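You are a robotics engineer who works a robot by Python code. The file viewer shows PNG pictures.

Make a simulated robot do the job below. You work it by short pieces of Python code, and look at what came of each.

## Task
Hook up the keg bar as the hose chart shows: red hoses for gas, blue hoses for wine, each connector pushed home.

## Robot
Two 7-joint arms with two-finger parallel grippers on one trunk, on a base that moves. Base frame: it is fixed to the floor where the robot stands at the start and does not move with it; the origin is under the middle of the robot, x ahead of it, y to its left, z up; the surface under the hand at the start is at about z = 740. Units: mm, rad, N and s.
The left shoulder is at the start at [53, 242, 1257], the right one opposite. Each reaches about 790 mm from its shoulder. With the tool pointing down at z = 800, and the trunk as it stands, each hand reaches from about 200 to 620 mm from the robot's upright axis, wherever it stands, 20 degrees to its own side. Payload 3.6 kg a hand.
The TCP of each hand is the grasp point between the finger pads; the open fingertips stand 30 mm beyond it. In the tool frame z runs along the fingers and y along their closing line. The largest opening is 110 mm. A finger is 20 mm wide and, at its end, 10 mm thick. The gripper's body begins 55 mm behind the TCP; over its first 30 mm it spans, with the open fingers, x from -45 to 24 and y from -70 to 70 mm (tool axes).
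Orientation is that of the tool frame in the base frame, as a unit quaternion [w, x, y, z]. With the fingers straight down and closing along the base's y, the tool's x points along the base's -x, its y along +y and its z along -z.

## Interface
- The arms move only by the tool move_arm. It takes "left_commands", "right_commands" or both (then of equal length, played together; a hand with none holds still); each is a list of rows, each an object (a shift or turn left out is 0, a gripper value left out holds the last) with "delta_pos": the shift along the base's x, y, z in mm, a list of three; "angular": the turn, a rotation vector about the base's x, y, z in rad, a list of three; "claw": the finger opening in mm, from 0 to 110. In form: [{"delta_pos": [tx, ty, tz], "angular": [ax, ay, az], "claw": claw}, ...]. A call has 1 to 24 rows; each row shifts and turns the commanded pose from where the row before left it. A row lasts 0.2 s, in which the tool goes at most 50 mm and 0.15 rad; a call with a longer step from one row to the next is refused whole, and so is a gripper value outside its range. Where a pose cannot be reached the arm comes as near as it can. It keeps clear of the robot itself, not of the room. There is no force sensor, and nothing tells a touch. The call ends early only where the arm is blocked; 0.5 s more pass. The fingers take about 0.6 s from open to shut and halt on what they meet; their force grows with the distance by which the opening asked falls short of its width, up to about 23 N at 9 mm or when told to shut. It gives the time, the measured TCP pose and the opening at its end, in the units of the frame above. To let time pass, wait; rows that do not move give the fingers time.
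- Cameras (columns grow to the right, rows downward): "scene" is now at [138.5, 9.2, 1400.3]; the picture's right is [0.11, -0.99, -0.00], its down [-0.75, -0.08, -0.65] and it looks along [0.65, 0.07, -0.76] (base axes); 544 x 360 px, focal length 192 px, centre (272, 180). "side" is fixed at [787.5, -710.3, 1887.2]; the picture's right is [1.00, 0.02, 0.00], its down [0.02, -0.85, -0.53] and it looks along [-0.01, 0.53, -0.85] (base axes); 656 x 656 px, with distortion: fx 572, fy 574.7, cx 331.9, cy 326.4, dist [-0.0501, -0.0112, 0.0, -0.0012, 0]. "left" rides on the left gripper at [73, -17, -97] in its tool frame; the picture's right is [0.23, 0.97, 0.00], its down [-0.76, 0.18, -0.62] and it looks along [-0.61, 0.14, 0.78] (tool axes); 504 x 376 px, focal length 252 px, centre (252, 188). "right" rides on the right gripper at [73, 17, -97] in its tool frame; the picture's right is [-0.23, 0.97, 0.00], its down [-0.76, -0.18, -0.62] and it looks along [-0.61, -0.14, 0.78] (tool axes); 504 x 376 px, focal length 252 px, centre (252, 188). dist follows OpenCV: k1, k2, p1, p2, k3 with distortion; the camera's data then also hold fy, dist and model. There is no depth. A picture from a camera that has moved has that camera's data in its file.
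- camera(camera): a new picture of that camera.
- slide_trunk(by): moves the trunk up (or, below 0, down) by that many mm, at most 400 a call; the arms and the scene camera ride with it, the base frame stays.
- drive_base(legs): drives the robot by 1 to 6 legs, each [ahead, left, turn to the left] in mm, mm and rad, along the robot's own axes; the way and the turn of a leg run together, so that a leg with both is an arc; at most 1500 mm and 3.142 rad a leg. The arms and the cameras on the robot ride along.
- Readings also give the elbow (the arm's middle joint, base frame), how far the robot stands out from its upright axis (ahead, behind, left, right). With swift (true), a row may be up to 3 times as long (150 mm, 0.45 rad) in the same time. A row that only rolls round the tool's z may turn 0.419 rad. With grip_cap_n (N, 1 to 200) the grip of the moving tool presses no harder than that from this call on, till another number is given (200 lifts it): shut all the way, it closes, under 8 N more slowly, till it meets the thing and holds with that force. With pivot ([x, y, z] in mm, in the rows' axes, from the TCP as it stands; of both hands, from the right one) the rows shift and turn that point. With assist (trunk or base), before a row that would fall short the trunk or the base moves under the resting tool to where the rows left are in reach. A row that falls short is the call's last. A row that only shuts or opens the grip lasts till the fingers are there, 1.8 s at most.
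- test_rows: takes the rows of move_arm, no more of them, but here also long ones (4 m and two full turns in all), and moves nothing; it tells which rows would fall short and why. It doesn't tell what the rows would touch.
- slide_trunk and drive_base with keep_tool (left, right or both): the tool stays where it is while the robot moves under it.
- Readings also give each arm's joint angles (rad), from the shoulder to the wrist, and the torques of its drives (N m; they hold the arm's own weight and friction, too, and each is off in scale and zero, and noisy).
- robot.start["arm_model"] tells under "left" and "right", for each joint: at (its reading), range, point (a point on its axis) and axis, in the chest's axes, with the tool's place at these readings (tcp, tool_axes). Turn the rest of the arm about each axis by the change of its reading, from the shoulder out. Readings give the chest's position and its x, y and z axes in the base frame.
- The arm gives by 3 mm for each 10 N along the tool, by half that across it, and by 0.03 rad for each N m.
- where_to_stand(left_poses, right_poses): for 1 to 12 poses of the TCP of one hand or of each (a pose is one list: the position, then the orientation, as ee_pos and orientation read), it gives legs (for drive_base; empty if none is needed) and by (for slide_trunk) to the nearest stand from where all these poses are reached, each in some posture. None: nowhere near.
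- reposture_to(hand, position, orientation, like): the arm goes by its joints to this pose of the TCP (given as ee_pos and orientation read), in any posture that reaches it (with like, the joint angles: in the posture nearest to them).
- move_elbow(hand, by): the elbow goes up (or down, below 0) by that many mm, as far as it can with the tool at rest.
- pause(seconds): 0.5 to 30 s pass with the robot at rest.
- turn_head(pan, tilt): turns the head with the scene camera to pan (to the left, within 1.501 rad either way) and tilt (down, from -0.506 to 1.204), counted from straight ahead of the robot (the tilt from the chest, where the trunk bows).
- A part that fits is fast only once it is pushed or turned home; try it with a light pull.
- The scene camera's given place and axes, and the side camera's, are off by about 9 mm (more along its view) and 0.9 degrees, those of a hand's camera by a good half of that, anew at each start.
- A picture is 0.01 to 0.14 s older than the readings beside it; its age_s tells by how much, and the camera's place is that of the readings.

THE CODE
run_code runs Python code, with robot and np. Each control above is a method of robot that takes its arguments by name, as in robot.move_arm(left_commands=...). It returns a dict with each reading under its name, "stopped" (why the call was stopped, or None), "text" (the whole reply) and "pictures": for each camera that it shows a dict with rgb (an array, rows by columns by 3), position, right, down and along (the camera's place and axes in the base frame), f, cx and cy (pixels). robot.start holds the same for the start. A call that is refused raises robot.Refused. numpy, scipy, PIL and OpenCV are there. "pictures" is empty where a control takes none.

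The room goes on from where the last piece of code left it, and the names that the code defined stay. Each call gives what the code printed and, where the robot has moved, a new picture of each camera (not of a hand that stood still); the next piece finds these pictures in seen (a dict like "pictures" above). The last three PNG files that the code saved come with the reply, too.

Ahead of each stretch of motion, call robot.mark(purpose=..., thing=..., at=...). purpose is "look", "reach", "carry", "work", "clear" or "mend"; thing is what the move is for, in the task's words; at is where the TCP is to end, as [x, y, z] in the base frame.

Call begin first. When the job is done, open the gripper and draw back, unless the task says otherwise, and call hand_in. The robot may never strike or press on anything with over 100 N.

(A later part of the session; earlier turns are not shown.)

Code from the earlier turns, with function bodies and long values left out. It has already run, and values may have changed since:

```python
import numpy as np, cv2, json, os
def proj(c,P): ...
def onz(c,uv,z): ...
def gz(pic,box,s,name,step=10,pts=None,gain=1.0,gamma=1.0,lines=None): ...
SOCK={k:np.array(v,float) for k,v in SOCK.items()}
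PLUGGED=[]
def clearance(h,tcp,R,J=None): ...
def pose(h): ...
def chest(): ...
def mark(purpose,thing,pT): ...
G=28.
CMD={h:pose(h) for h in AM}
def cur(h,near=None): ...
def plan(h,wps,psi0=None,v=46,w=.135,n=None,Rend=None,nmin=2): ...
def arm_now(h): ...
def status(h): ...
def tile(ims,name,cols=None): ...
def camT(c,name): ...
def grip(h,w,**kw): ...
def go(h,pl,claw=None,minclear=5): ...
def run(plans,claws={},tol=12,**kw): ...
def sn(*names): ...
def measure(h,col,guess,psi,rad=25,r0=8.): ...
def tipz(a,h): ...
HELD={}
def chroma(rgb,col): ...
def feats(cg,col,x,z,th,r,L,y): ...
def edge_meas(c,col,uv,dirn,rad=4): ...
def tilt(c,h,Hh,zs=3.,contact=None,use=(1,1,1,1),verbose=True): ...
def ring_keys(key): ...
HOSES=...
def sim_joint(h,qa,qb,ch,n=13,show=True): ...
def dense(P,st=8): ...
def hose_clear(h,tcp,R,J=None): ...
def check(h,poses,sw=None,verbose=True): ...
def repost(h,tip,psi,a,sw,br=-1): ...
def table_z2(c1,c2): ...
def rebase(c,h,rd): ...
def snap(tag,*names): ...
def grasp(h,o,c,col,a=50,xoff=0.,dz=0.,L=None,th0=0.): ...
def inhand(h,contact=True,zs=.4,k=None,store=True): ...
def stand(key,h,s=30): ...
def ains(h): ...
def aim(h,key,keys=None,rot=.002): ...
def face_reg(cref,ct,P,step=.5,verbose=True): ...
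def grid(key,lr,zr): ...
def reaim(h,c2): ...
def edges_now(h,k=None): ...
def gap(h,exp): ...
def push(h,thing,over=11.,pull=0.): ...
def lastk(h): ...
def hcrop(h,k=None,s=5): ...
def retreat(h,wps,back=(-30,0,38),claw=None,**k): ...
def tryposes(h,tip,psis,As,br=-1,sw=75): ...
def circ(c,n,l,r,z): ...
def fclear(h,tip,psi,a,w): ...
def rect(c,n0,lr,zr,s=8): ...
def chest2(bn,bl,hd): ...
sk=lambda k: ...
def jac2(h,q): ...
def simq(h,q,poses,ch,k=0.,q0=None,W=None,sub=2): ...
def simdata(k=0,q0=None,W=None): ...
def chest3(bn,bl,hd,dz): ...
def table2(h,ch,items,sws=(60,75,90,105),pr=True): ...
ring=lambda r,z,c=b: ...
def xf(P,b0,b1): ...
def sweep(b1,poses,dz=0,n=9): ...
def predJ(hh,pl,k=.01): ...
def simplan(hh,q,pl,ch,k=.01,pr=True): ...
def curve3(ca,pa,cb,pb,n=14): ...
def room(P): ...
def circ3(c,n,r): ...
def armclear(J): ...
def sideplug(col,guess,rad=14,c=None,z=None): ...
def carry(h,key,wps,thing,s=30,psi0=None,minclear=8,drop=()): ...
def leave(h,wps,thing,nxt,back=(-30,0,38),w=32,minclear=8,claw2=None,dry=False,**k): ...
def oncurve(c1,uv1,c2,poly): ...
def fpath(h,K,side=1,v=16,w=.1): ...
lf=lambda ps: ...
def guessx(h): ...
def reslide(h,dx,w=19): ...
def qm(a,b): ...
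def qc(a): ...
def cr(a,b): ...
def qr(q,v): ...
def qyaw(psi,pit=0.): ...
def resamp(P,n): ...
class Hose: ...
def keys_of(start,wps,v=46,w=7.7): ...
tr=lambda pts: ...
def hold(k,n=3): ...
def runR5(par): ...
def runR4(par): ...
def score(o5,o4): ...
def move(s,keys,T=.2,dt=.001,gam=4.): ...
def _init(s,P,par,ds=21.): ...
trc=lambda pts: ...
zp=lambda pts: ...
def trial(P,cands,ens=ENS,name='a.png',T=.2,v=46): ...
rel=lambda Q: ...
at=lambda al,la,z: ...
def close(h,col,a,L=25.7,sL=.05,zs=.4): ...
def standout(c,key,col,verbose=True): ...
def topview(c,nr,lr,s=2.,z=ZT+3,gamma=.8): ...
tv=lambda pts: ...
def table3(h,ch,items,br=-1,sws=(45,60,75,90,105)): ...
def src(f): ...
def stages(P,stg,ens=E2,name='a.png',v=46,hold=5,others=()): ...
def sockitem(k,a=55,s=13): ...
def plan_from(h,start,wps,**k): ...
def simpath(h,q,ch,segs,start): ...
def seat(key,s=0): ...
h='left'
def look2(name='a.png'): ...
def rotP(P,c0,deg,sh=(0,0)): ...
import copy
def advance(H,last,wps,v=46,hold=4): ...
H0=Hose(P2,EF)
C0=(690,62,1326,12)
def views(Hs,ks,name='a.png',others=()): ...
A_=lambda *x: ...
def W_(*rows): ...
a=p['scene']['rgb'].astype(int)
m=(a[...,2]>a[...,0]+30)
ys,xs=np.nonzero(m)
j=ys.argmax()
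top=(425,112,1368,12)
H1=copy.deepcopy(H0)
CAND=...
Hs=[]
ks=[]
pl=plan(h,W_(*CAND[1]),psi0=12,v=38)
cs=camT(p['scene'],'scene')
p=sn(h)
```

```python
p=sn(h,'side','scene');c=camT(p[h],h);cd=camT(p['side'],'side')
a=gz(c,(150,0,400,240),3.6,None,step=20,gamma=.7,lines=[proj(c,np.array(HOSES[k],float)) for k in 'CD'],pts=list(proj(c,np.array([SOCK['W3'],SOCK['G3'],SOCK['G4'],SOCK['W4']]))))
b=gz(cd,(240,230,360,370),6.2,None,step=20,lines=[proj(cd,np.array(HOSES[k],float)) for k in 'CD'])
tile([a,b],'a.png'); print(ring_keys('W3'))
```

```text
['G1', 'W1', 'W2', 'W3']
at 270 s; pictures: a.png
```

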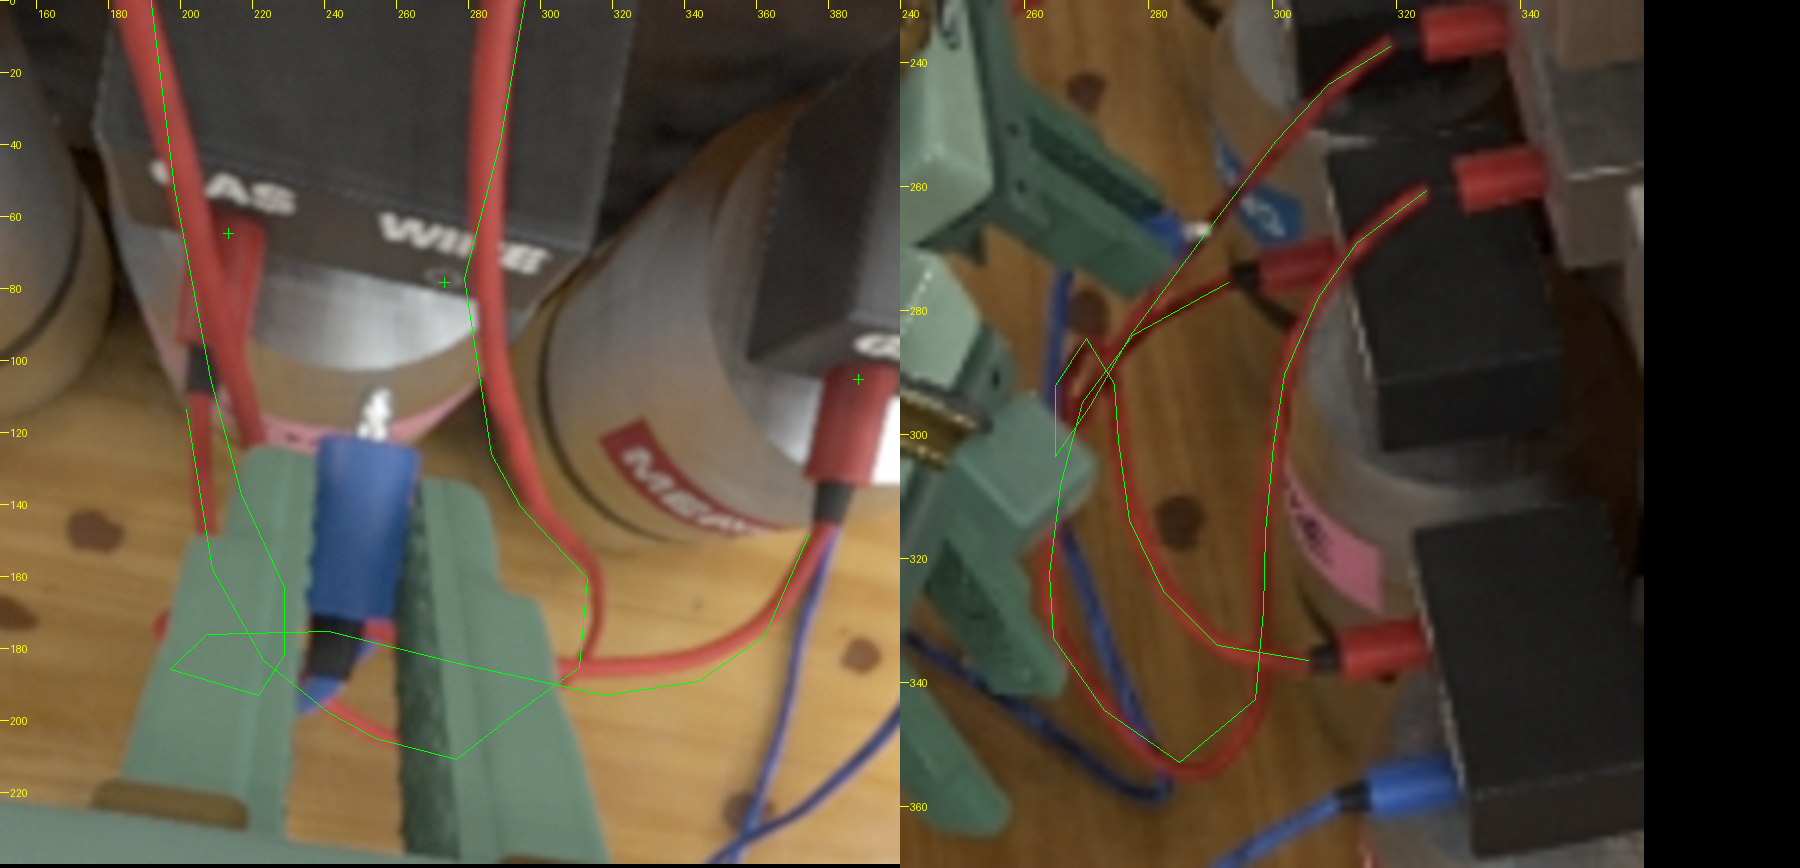

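```python
im=aim(h,'W3',keys=['W2','W3']);tile([im],'a.png');print(cur(h),stand('W3',h,0),ains(h))
```

```text
edge change since grasp [-1.1 -0.8 -0.3]
poor ring W3 0.70
rings ['W2'] cam shift [-1.04 -0.65 -0.4 ] [-0.02  0.01 -0.01] res 0.00 sd z 1.24
offset to socket [-51.47  16.22  65.93] axis [-0.05  0.2 ]
(array([ 655., -172., 1025.]), np.float64(-7.389922007661199e-16), np.float64(56.0)) [ 707.07 -188.05  958.05] 56.20039569749188
at 270 s; pictures: a.png
```

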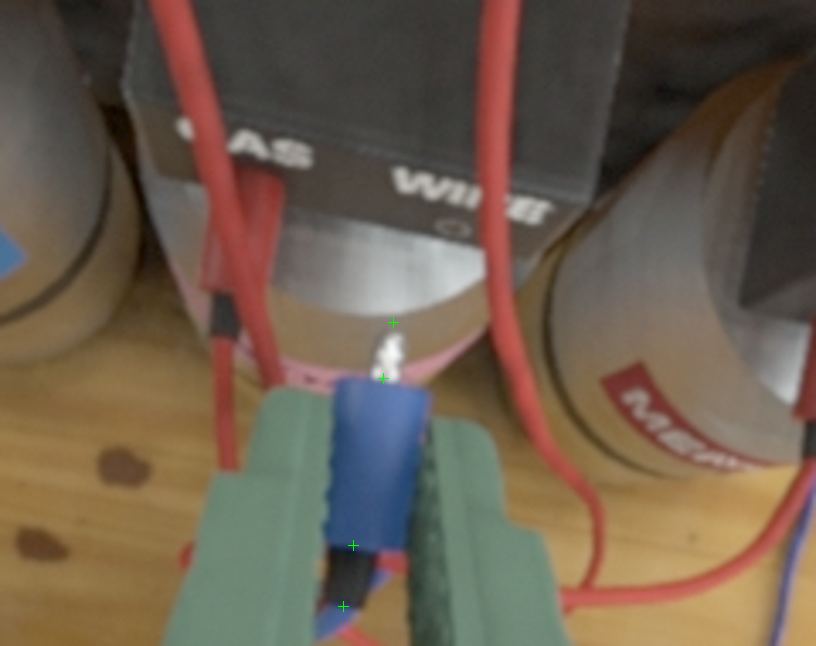

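```python
a1=ains(h);pl=plan(h,W_((677,-173,984,0,a1)),v=20);go(h,pl)
im=aim(h,'W3',keys=['W2','W3']);tile([im],'a.png')
```

```text
left 4 rows; clear ((54, 'grip-plugG3'), 3) hose ((-5, 'grip-C'), 3) | every row is in reach
left tip [ 680.18 -172.68  982.82] psi,a [ 0.  55.9] lag [ 3.04  0.31 -1.27] [-0.   -0.34  0.03] w 14.2 sw 93 q [ 1.54 -0.1  -1.62  1.45  1.35 -1.66 -1.25] [(51, 'grip-plugG3'), (82, 'cam-tap3')]
edge change since grasp [-0.5 -1.1 -0.5]
rings ['W2', 'W3'] cam shift [-0.92  0.11  0.15] [-0.    0.02 -0.07] res 0.03 sd z 0.28
offset to socket [-27.92  15.84  24.73] axis [0.04 0.3 ]
at 271 s; pictures: scene, left, side, a.png
```

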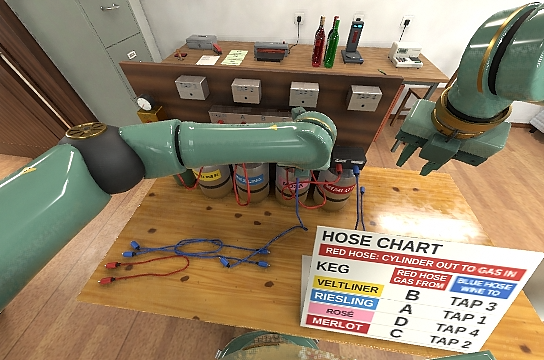

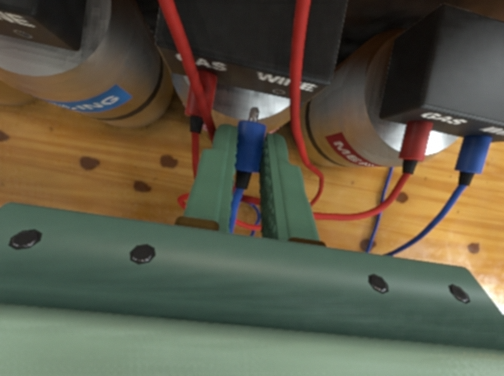

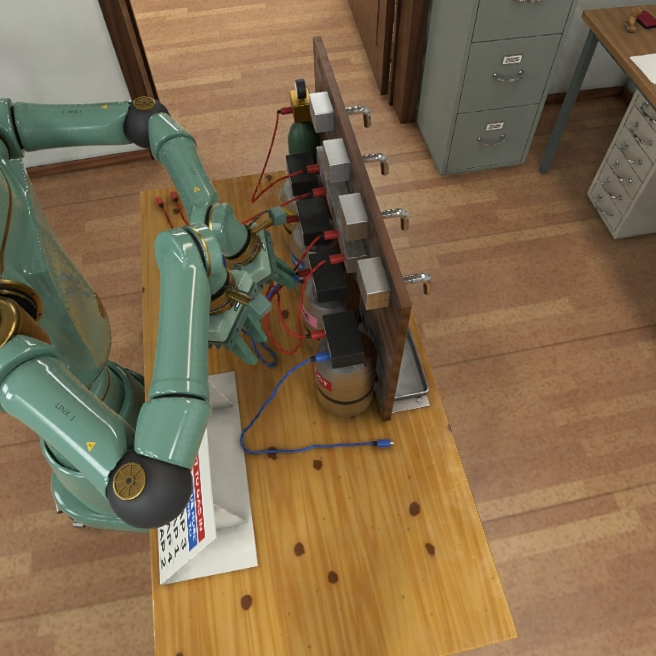

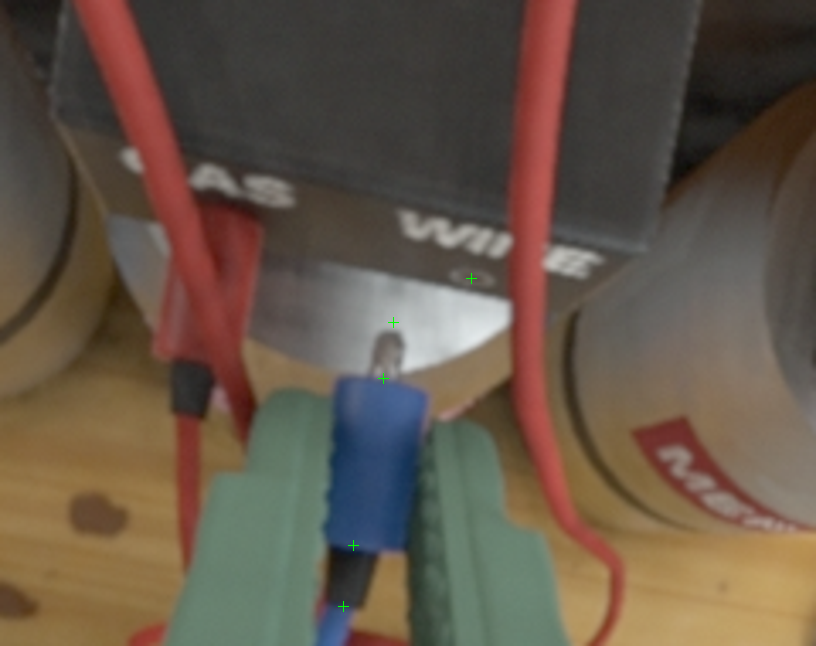

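```python
Hh=HELD[h];e=Hh['err'].copy();p0,R0=CMD[h];dx=-e[0]-15
run({h:[(p0+A_(*d),R0) for d in ((dx*.3,0,-e[2]*.3),(dx*.75,-.5,-e[2]*.75),(dx,-2,-e[2]),(dx,-e[1]*.55,-e[2]),(dx,-e[1],-e[2]))]})
status(h);g,q,F=gap(h,15)
gz(Hh['cnow'],(150,20,380,220),4.5,'a.png',step=20,gamma=.65,pts=list(proj(Hh['cnow'],np.array([SOCK['W3']]))))
```

```text
left tip [ 690.61 -187.56  957.56] psi,a [ 0.  56.1] lag [ 0.65  1.31 -1.74] [-0.09 -0.11  0.  ] w 14.2 sw 94 q [ 1.49 -0.17 -1.65  1.31  1.29 -1.58 -1.31] [(25, 'grip-plugG3'), (71, 'cam-tap3')]
front-socket [-16.32  -0.62   0.04] match 0.66 force [-0.3  0.2  1.2] lag [ 0.7  1.3 -1.7] slip [-0.4 -0.  -0. ]
at 272 s; pictures: scene, left, side, a.png
```

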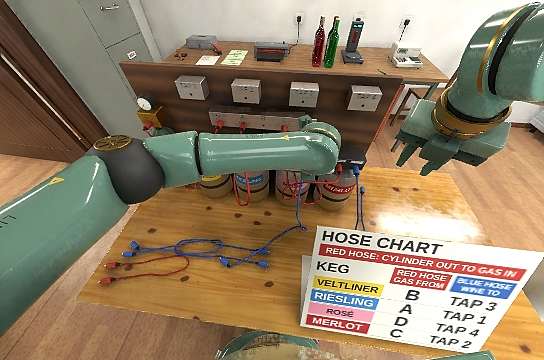

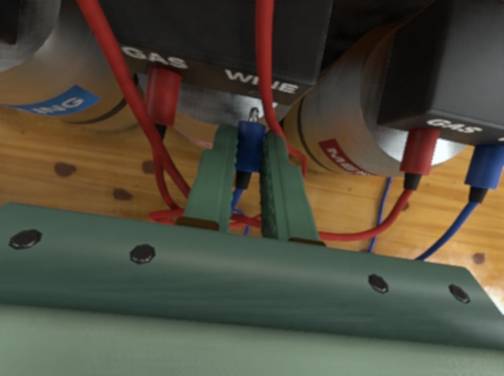

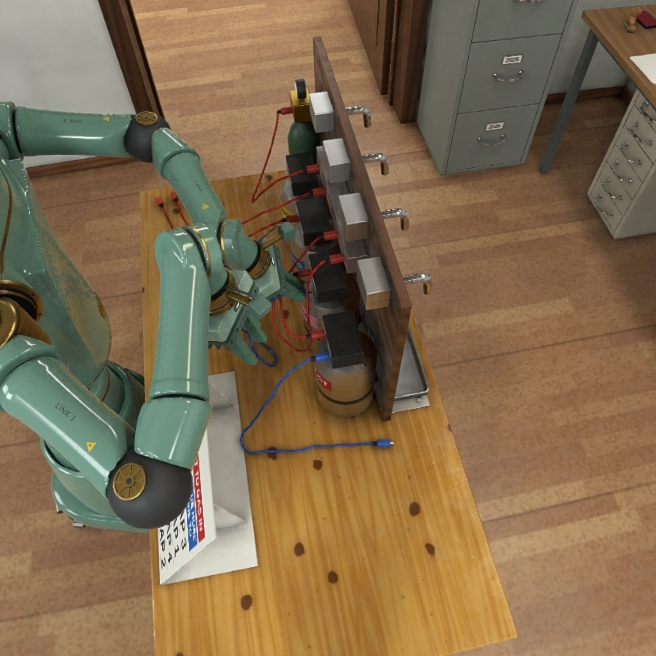

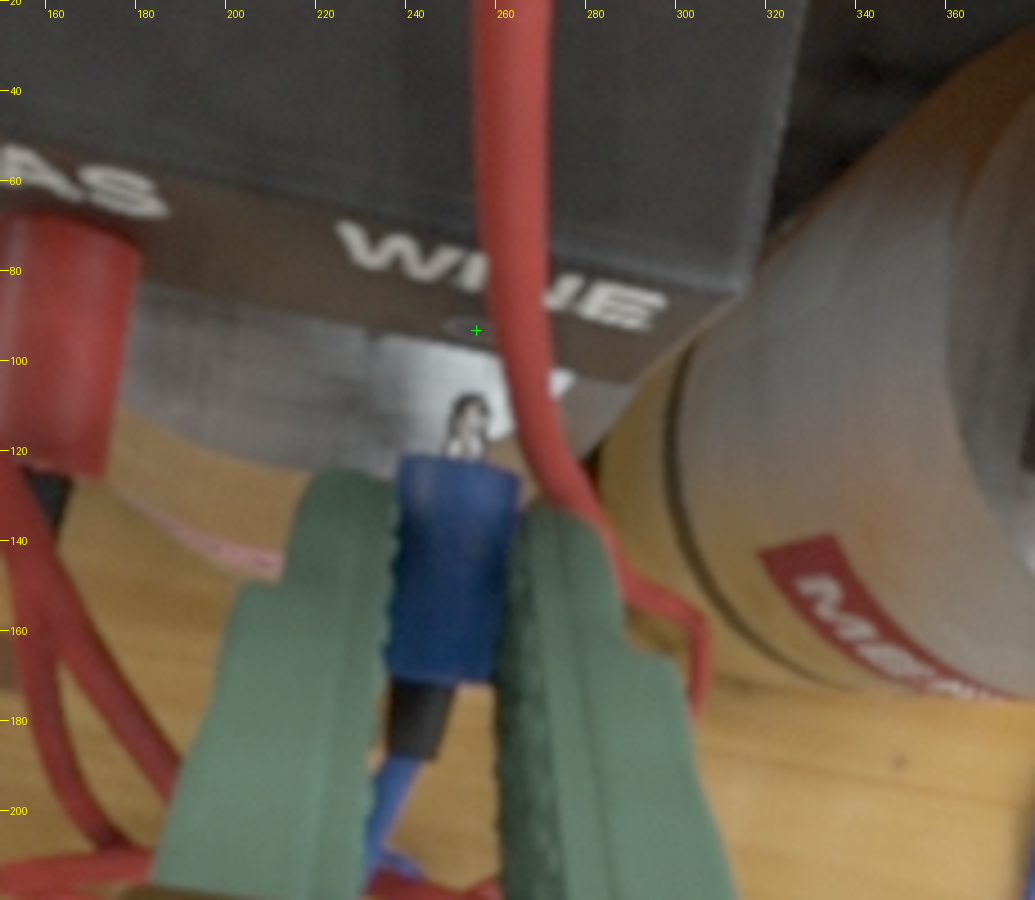

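```python
p=sn(h,'side','scene');cd=camT(p['side'],'side');cs=camT(p['scene'],'scene')
a=gz(cd,(270,245,345,360),8,None,step=10,gamma=.7);b=gz(cs,(280,150,345,220),10,None,step=10,gamma=.7)
tile([a,b],'a.png')
```

```text
at 273 s; pictures: a.png
```

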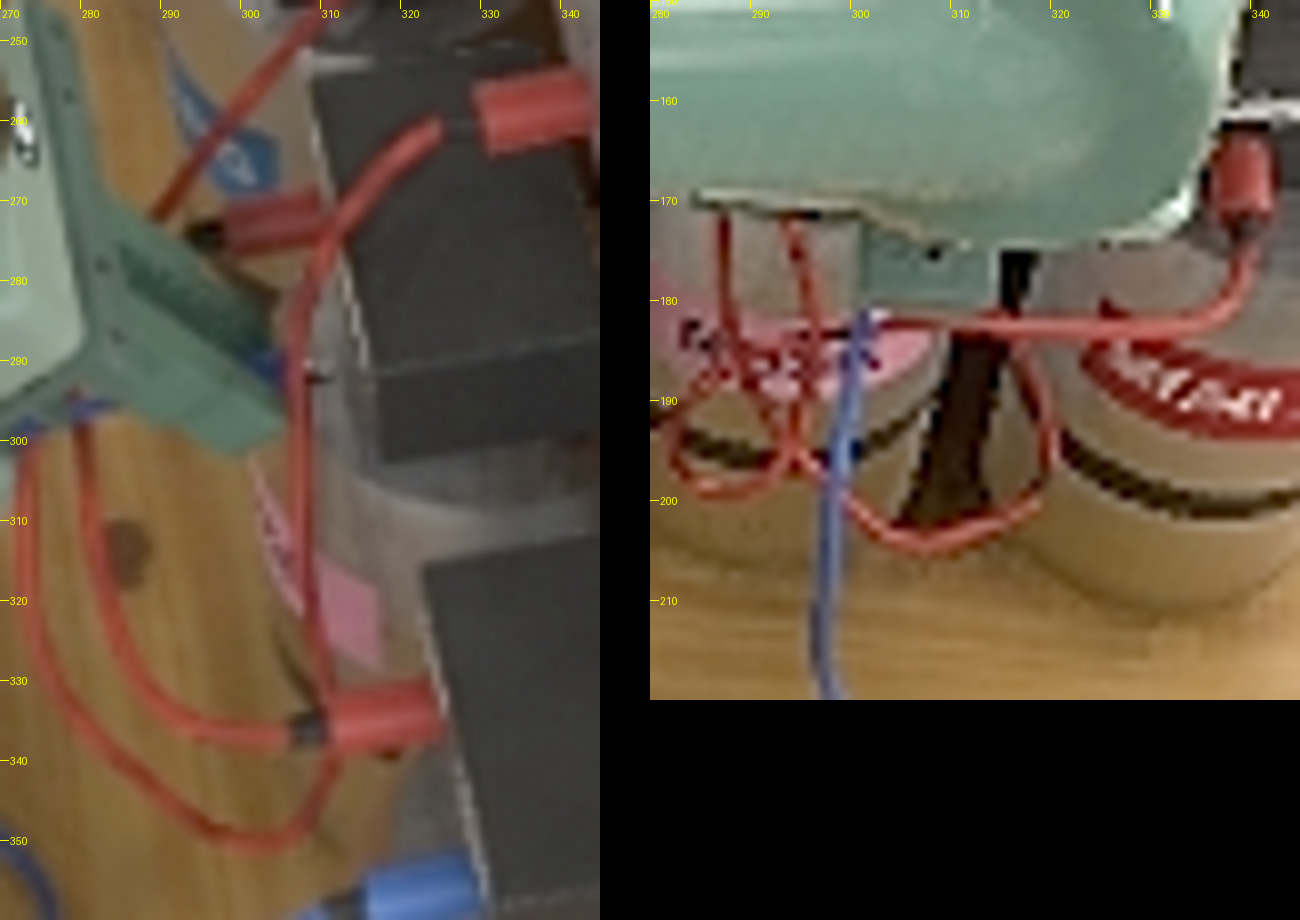

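```python
c=Hh['cnow']
Pc=curve3(c,[(263.5,20),(264,60),(265,90),(267,110),(272,124),(279,134),(287,146),(297,154),(305,161),(306,172)],cd,[(316,267),(310,276),(307.3,286),(307.2,295),(308,308),(309,322),(311,333),(312,340)],n=16)
print(Pc.round(1))
pc,Rc=pose(h);tip=pc+G*Rc[:,2]
box=lambda s:np.array([pc+Rc@[x,s*y,z] for x,y,z in((10,7.1,30),(10,17.1,30),(-10,17.1,30),(-10,7.1,30),(10,7.1,30),(10,7.1,5),(10,17.1,5),(10,17.1,30))])
print(box(1).round(1))
a=gz(c,(220,80,330,190),7,None,step=10,gamma=.7,lines=[proj(c,box(1)),proj(c,box(-1))]);b=gz(cd,(280,265,335,335),11,None,step=10,gamma=.7,lines=[proj(cd,box(1)),proj(cd,Pc)],pts=list(proj(cd,np.array([SOCK['W3'],SOCK['G3']-[25.7,0,0],SOCK['D']-[25.7,0,0]]))))
tile([a,b],'a.png')
```

```text
[[ 722.6 -180.4 1022.9]
 [ 718.7 -182.2 1019.2]
 [ 716.5 -183.  1016.8]
 [ 713.7 -184.3 1012.8]
 [ 711.1 -185.7 1008.3]
 [ 708.5 -187.2 1003.3]
 [ 705.4 -189.6  995.7]
 [ 703.  -194.   982.1]
 [ 700.8 -200.5  969.9]
 [ 699.7 -206.4  956.9]
 [ 699.2 -211.8  942.8]
 [ 698.5 -217.9  929.1]
 [ 697.2 -226.   918.4]
 [ 697.5 -232.   904.2]
 [ 697.4 -240.1  892.6]
 [ 691.7 -251.   880.8]]
[[ 700.  -194.6  961.5]
 [ 700.  -204.6  961.5]
 [ 683.4 -204.7  950.3]
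 [ 683.4 -194.7  950.3]
 [ 700.  -194.6  961.5]
 [ 686.1 -194.6  982.2]
 [ 686.1 -204.6  982.3]
 [ 700.  -204.6  961.5]]
at 273 s; pictures: a.png
```

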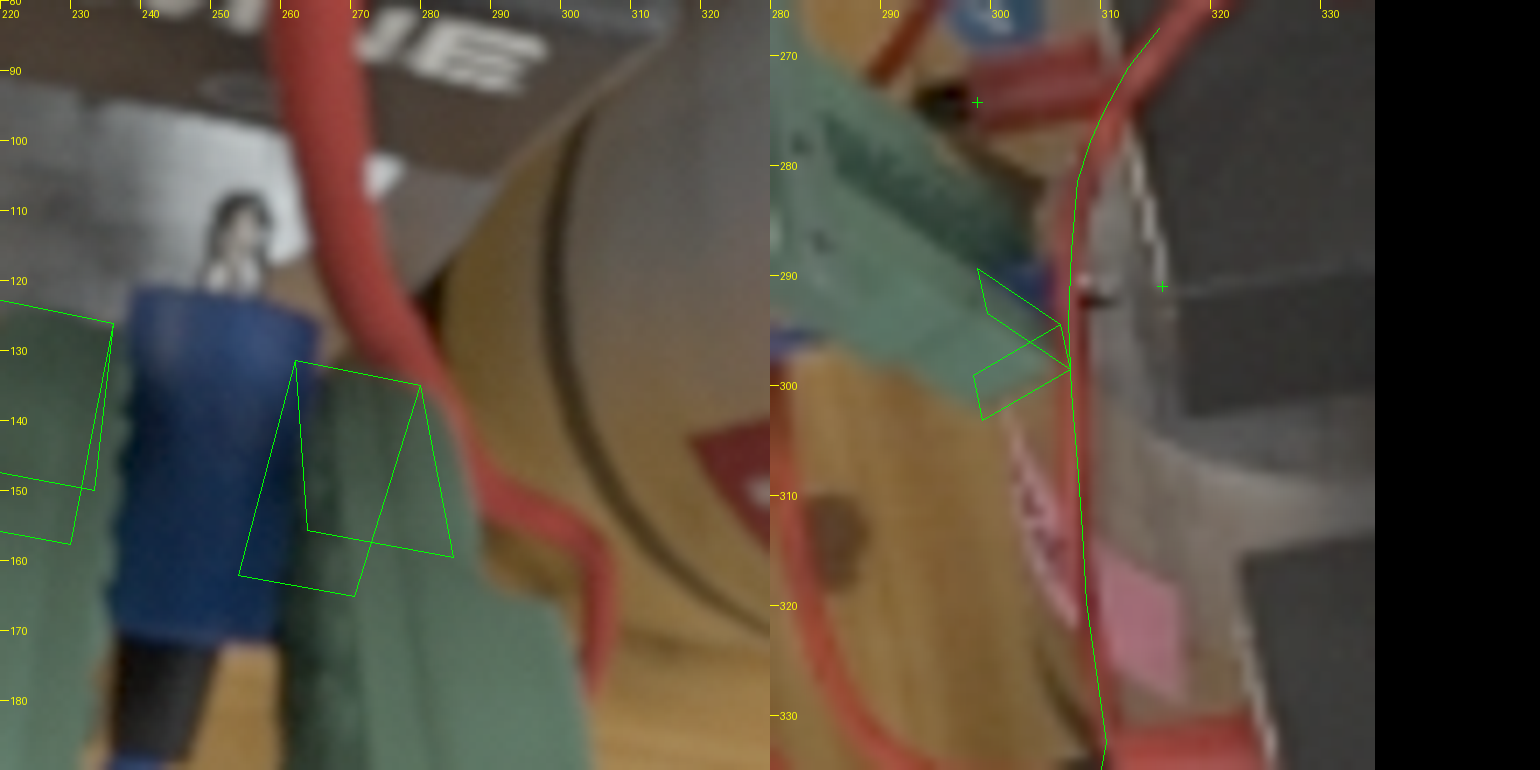

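```python
p0,R0=CMD[h];lat=A_(0,1.1,0);g0=16.6+.6
mark('work','blue hose connector into the Rosé WINE socket',p0+lat+[g0,0,0]);Hh.update(p0=p0+lat+[g0,0,0],R0=R0)
ims=[hcrop(h)]
run({h:[(p0+lat+[x,0,0],R0) for x in (g0-13,g0-8.5,g0-4,g0+.5)]},tol=16)
g,q,F=gap(h,5);ims.append(hcrop(h));tile(ims,'a.png');status(h)
gz(Hh['cnow'],(200,60,330,190),7,'b.png',step=20,gamma=.65,pts=list(proj(Hh['cnow'],np.array([SOCK['W3']]))))
```

```text
front-socket [-1.92  0.5  -0.03] match 0.72 force [ 9.2 -0.9  1. ] lag [-2.6 -0.6  0.2] slip [-1.1 -0.3 -0.1]
left tip [ 704.91 -188.4   959.37] psi,a [-0.1 56.4] lag [-2.61 -0.63  0.16] [-0.02  0.25 -0.11] w 14.3 sw 95 q [ 1.49 -0.2  -1.63  1.22  1.29 -1.54 -1.39] [(20, 'grip-plugG3'), (55, 'cam-tap3')]
at 274 s; pictures: scene, left, side, a.png, b.png
```

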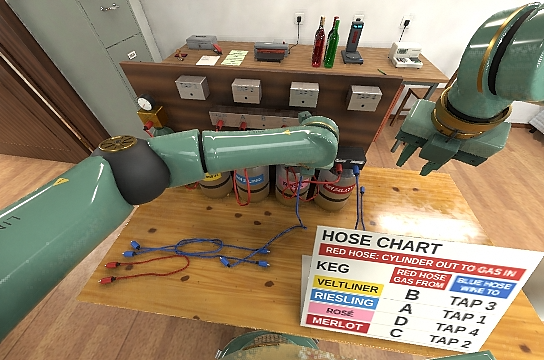

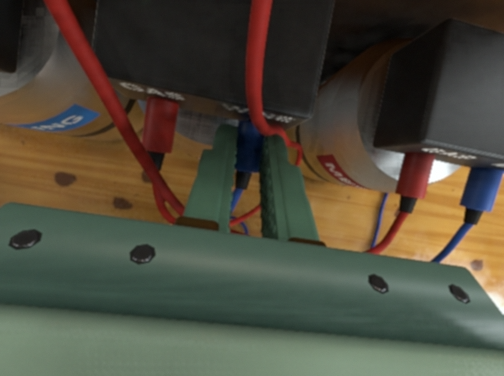

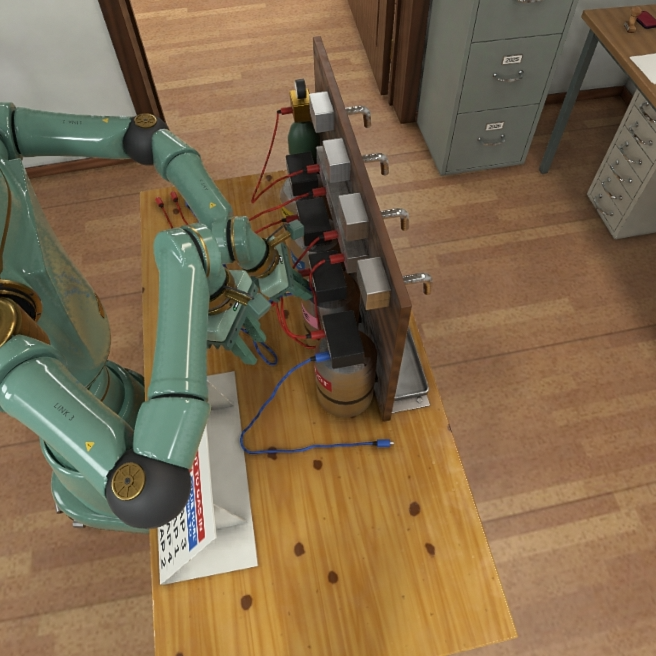

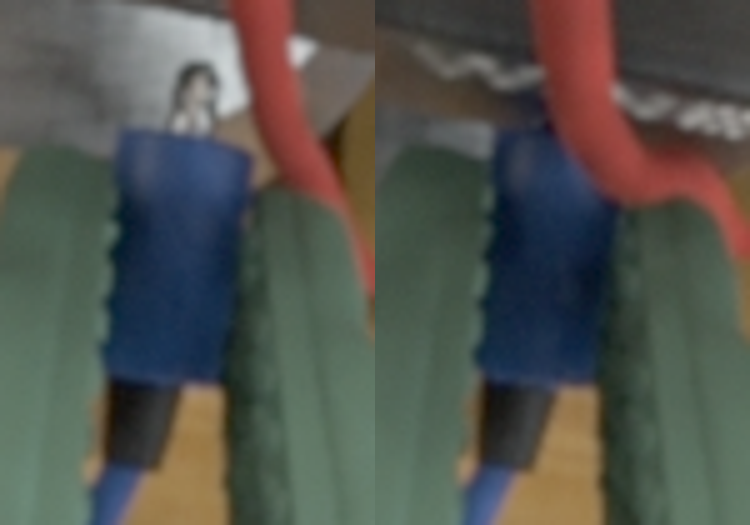

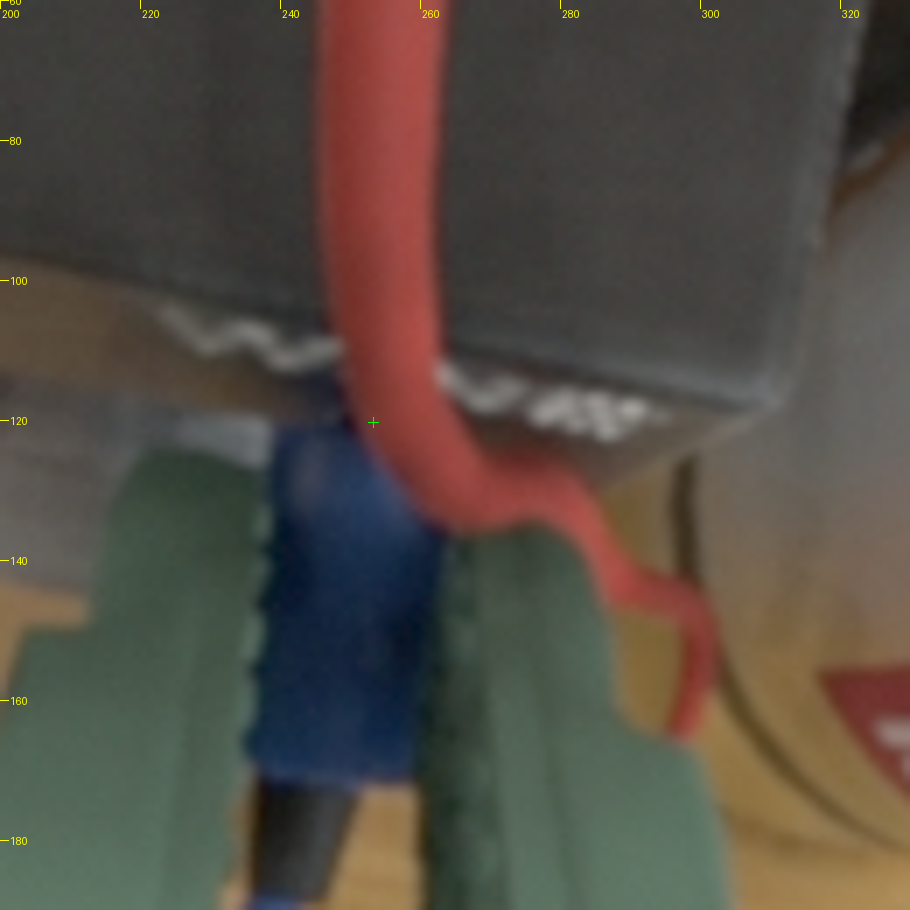

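```python
p1,R1_=CMD[h]
run({h:[(p1-[3.2,0,0],R1_)]*3},{h:0.},grip_cap_n=2);status(h)
run({h:[(p1-[x,0,0],R1_) for x in (6,9)]});status(h)
g,q,F=gap(h,7);ims.append(hcrop(h));tile(ims,'a.png')
gz(Hh['cnow'],(200,60,330,190),7,'b.png',step=20,gamma=.65,pts=list(proj(Hh['cnow'],np.array([SOCK['W3']]))))
```

```text
left tip [ 705.28 -188.47  959.23] psi,a [ 0.3 56.2] lag [ 0.87 -0.79 -0.04] [-0.03 -0.    0.26] w 15.0 sw 95 q [ 1.49 -0.2  -1.63  1.23  1.29 -1.55 -1.38] [(19, 'grip-plugG3'), (56, 'cam-tap3')]
left tip [ 701.96 -187.98  958.36] psi,a [ 0.1 56.1] lag [ 3.3  -0.27 -0.94] [-0.01 -0.12  0.14] w 14.8 sw 95 q [ 1.49 -0.19 -1.64  1.26  1.28 -1.56 -1.35] [(20, 'grip-plugG3'), (59, 'cam-tap3')]
front-socket [-5.53  0.39  0.23] match 0.72 force [-4.6  2.7  1.8] lag [ 3.3 -0.3 -0.9] slip [2.6 3.  3. ]
at 276 s; pictures: scene, left, side, a.png, b.png
```

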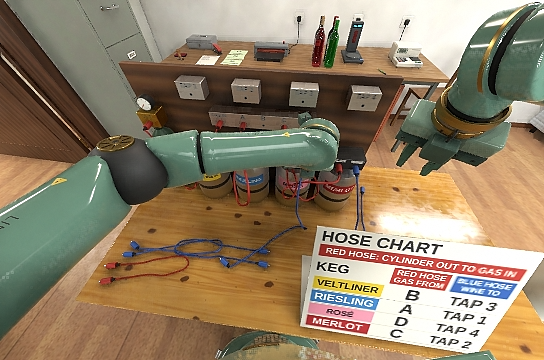

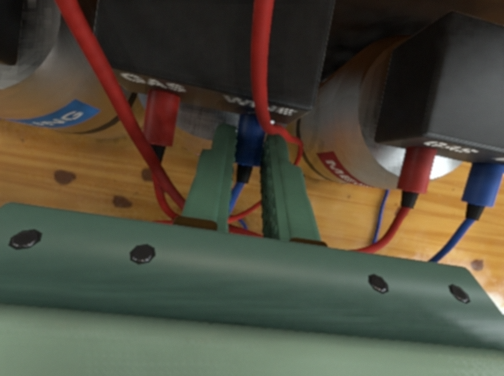

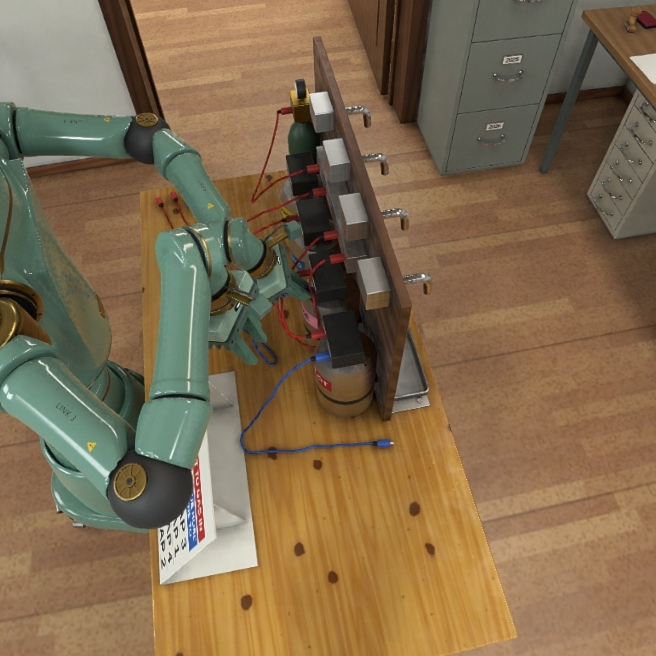

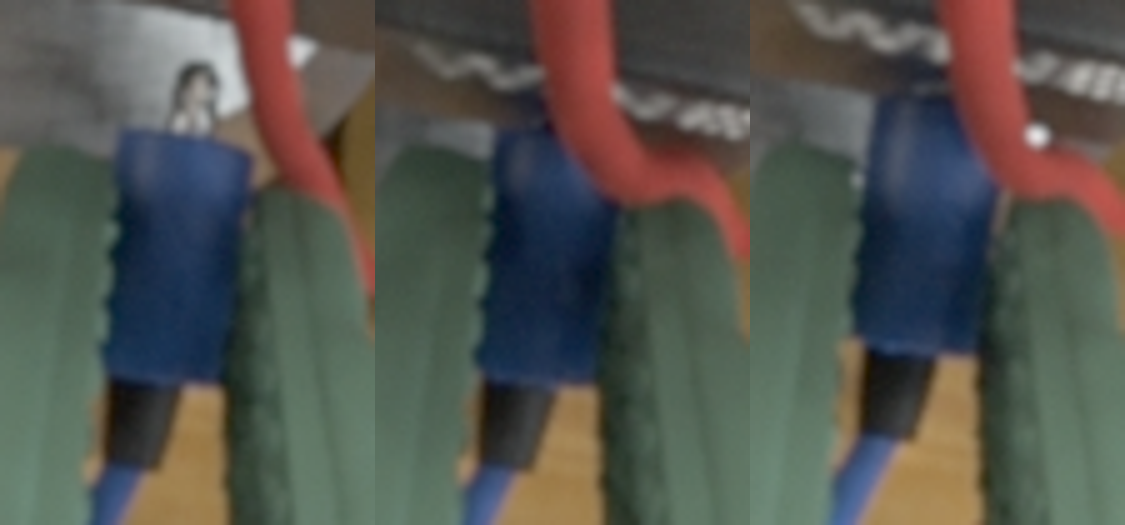

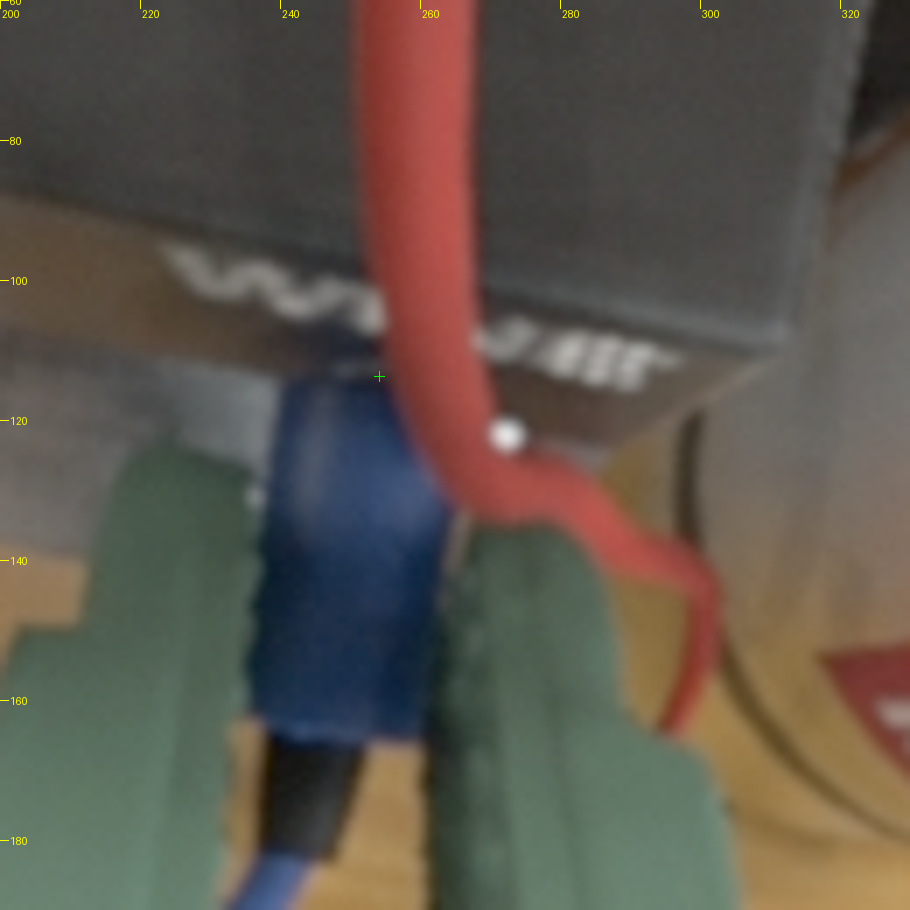

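```python
grip(h,0,grip_cap_n=200)
sl=np.mean(edges_now(h)[1:]) if False else 3.3
Hh['front']=Hh['front']+[sl,0,0];Hh['x']+=sl
p2,_=CMD[h];run({h:[(p2+[x,0,0],R1_) for x in (6,11,15.3)]},tol=20)
g,q,F=gap(h,3.3);ims.append(hcrop(h));status(h)
run({h:[(p2+[x,0,0],R1_) for x in (10,5.5)]},tol=20)
g,q,F=gap(h,3.3);ims.append(hcrop(h));tile(ims[1:],'a.png');status(h)
standout(Hh['cnow'],'W3','B');standout(Hh['cnow'],'G3','R');standout(Hh['cnow'],'G4','R');standout(Hh['cnow'],'W4','B')
```

```text
front-socket [ 0.28  0.31 -0.03] match 0.70 force [22.7 -3.1  1.2] lag [-10.    0.5  -0.3] slip [ 0.3 -2.5  2.4]
left tip [ 703.49 -187.13  958.64] psi,a [ 0.1 57.3] lag [-9.99  0.52 -0.34] [0.11 1.07 0.14] w 14.2 sw 95 q [ 1.49 -0.21 -1.62  1.19  1.31 -1.54 -1.41] [(19, 'grip-plugG3'), (55, 'cam-tap3')]
front-socket [0.19 0.26 0.07] match 0.71 force [ 6.4 -1.5 -0.6] lag [-0.6  0.4 -0.7] slip [ 0.5 -2.5  2.3]
left tip [ 703.35 -187.27  958.44] psi,a [ 0.1 56.6] lag [-0.62  0.41 -0.74] [0.04 0.35 0.15] w 14.2 sw 95 q [ 1.49 -0.2  -1.63  1.23  1.29 -1.55 -1.38] [(19, 'grip-plugG3'), (57, 'cam-tap3')]
W3 [26.31 35.52]
G3 [26.33 32.43]
G4 [26.09 35.51]
W4 [26.62 35.78]
at 278 s; pictures: scene, side, a.png
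```

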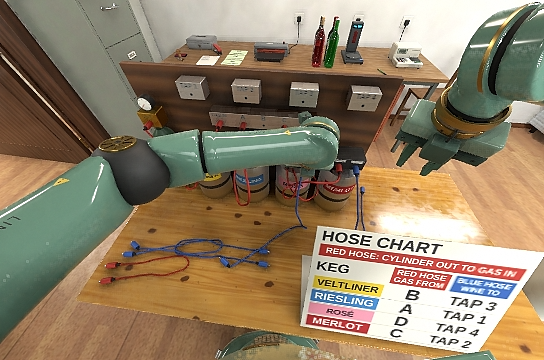

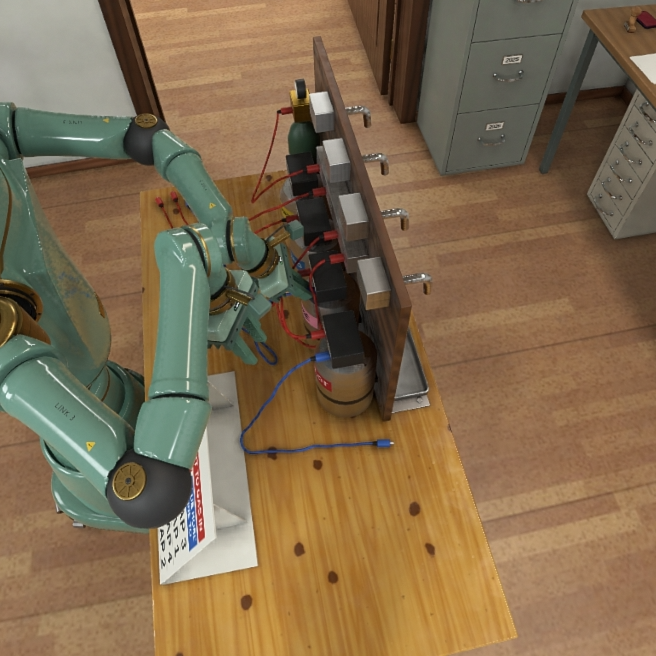

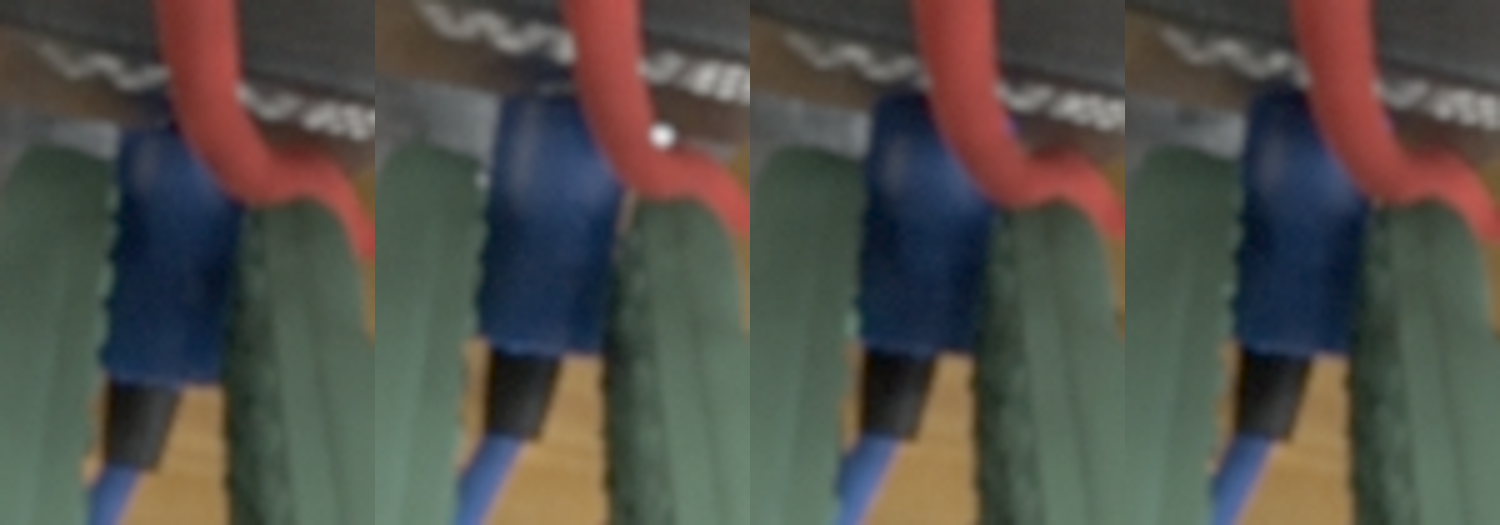

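```python
PLUGGED.append('W3')
p=sn('scene','side');cs=camT(p['scene'],'scene');tile([topview(cs,(380,680),(-260,240),s=3.)],'a.png')
table3('right',chest(),[('t52',(470,25,750),52,57),('t52s',(470,25,750),52,68),('t30',(470,25,750),30,57),('t90',(455,15,750),75,57),('T4',(730,-315,1116),0,57),('T4',(766,-315,1116),0,57)],sws=(30,45,60,75,90))
table3('left',chest(),[('t52',(470,25,750),52,57),('t90',(455,15,750),90,57)])
```

```text
t52   d453  |                   |                   | m 0.11   28 chart | m 0.27    0 chart | m 0.40  -25 chart
t52s  d470  |                   | m 0.00   75 chart | m 0.14   48 chart | m 0.26   19 chart | m 0.36  -12 chart
t30   d470  |                   |                   | m 0.01   60 chart | m 0.14   26 chart | m 0.25   -7 chart
t90   d442  |                   |                   | m 0.12    0 chart | m 0.29  -22 chart | m 0.49  -40 chart
T4    d365  |                   | m 0.07  170 tap4  | m 0.25  170 tap4  | m 0.48  170 tap4  | m 0.48  170 tap4 
T4    d400  |                   | m 0.05  144 tap4  | m 0.21  144 tap4  | m 0.54  144 tap4  | m 0.63  144 tap4 
t52   d418  |                   | m 0.09   95 chart | m 0.26   95 chart | m 0.45   95 chart | m 0.67   95 chart
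t90   d469  |                   | m 0.15   54 chart | m 0.33   54 chart | m 0.47   54 chart | m 0.52   54 chart
at 278 s; pictures: a.png
```

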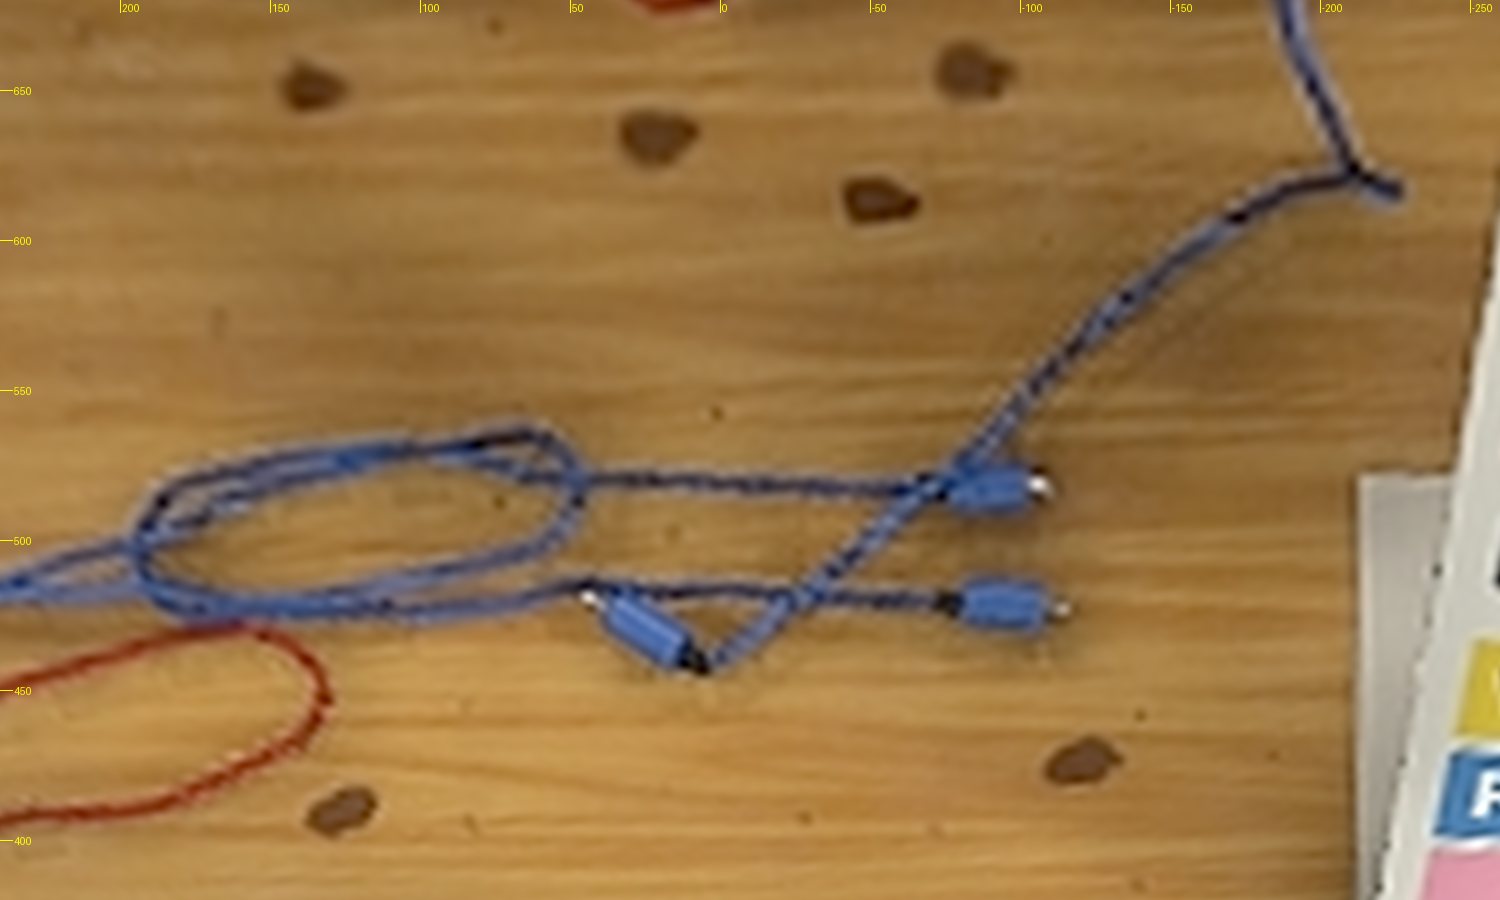

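```python
wps=W_((625,-175,1055,0,56),(500,-110,1040,20,58),(462,-10,900,33,57),(465,20,790,35,57))
pl=leave(h,wps,'x','y',w=26,dry=True)
for i,(p_,R_) in enumerate(pl): print(i,(p_+G*R_[:,2]).round(),clearance(h,p_,R_)[0],hose_clear(h,p_,R_)[0])
```

```text
left 14 rows; clear ((39, 'grip-plugW3'), 0) hose ((49, 'grip-A'), 7) | left hand would fall short: row 9, 10, 11, 12, 13, 14 (row 9: the arm would meet the robot's body; short by 45.0 mm and 0.052 rad; another posture of the arm reaches the last pose; with assist the robot looks for a place from which the rows are in reach)
sim sw [95 95 93 91 85 79 74 72 72 72 74 75 76 77] margin 0.22 row 9 joint 4 arm (121, 'chart') all (39, 'grip-plugW3') hose (15, 'grip-C')
0 [ 692. -188.  975.] (39, 'grip-plugW3') (-6, 'grip-D')
1 [ 669. -188. 1004.] (75, 'grip-plugW3') (15, 'grip-C')
2 [ 645. -182. 1041.] (108, 'grip-chart') (53, 'grip-C')
3 [ 607. -169. 1055.] (101, 'grip-chart') (86, 'grip-C')
4 [ 564. -151. 1052.] (89, 'grip-chart') (72, 'grip-A')
5 [ 525. -131. 1047.] (77, 'grip-chart') (63, 'grip-A')
6 [ 494. -101. 1036.] (85, 'grip-chart') (60, 'grip-A')
7 [ 479.  -71. 1005.] (88, 'grip-chart') (49, 'grip-A')
8 [469. -46. 969.] (94, 'grip-chart') (51, 'grip-A')
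9 [464. -23. 929.] (105, 'grip-chart') (67, 'grip-A')
10 [462.  -5. 888.] (114, 'grip-chart') (68, 'grip-A')
11 [462.   9. 845.] (120, 'grip-chart') (79, 'grip-A')
12 [464.  17. 810.] (94, 'grip-table') (94, 'grip-A')
13 [465.  20. 790.] (74, 'grip-table') (102, 'cam-A')
at 278 s; pictures: scene, side
```

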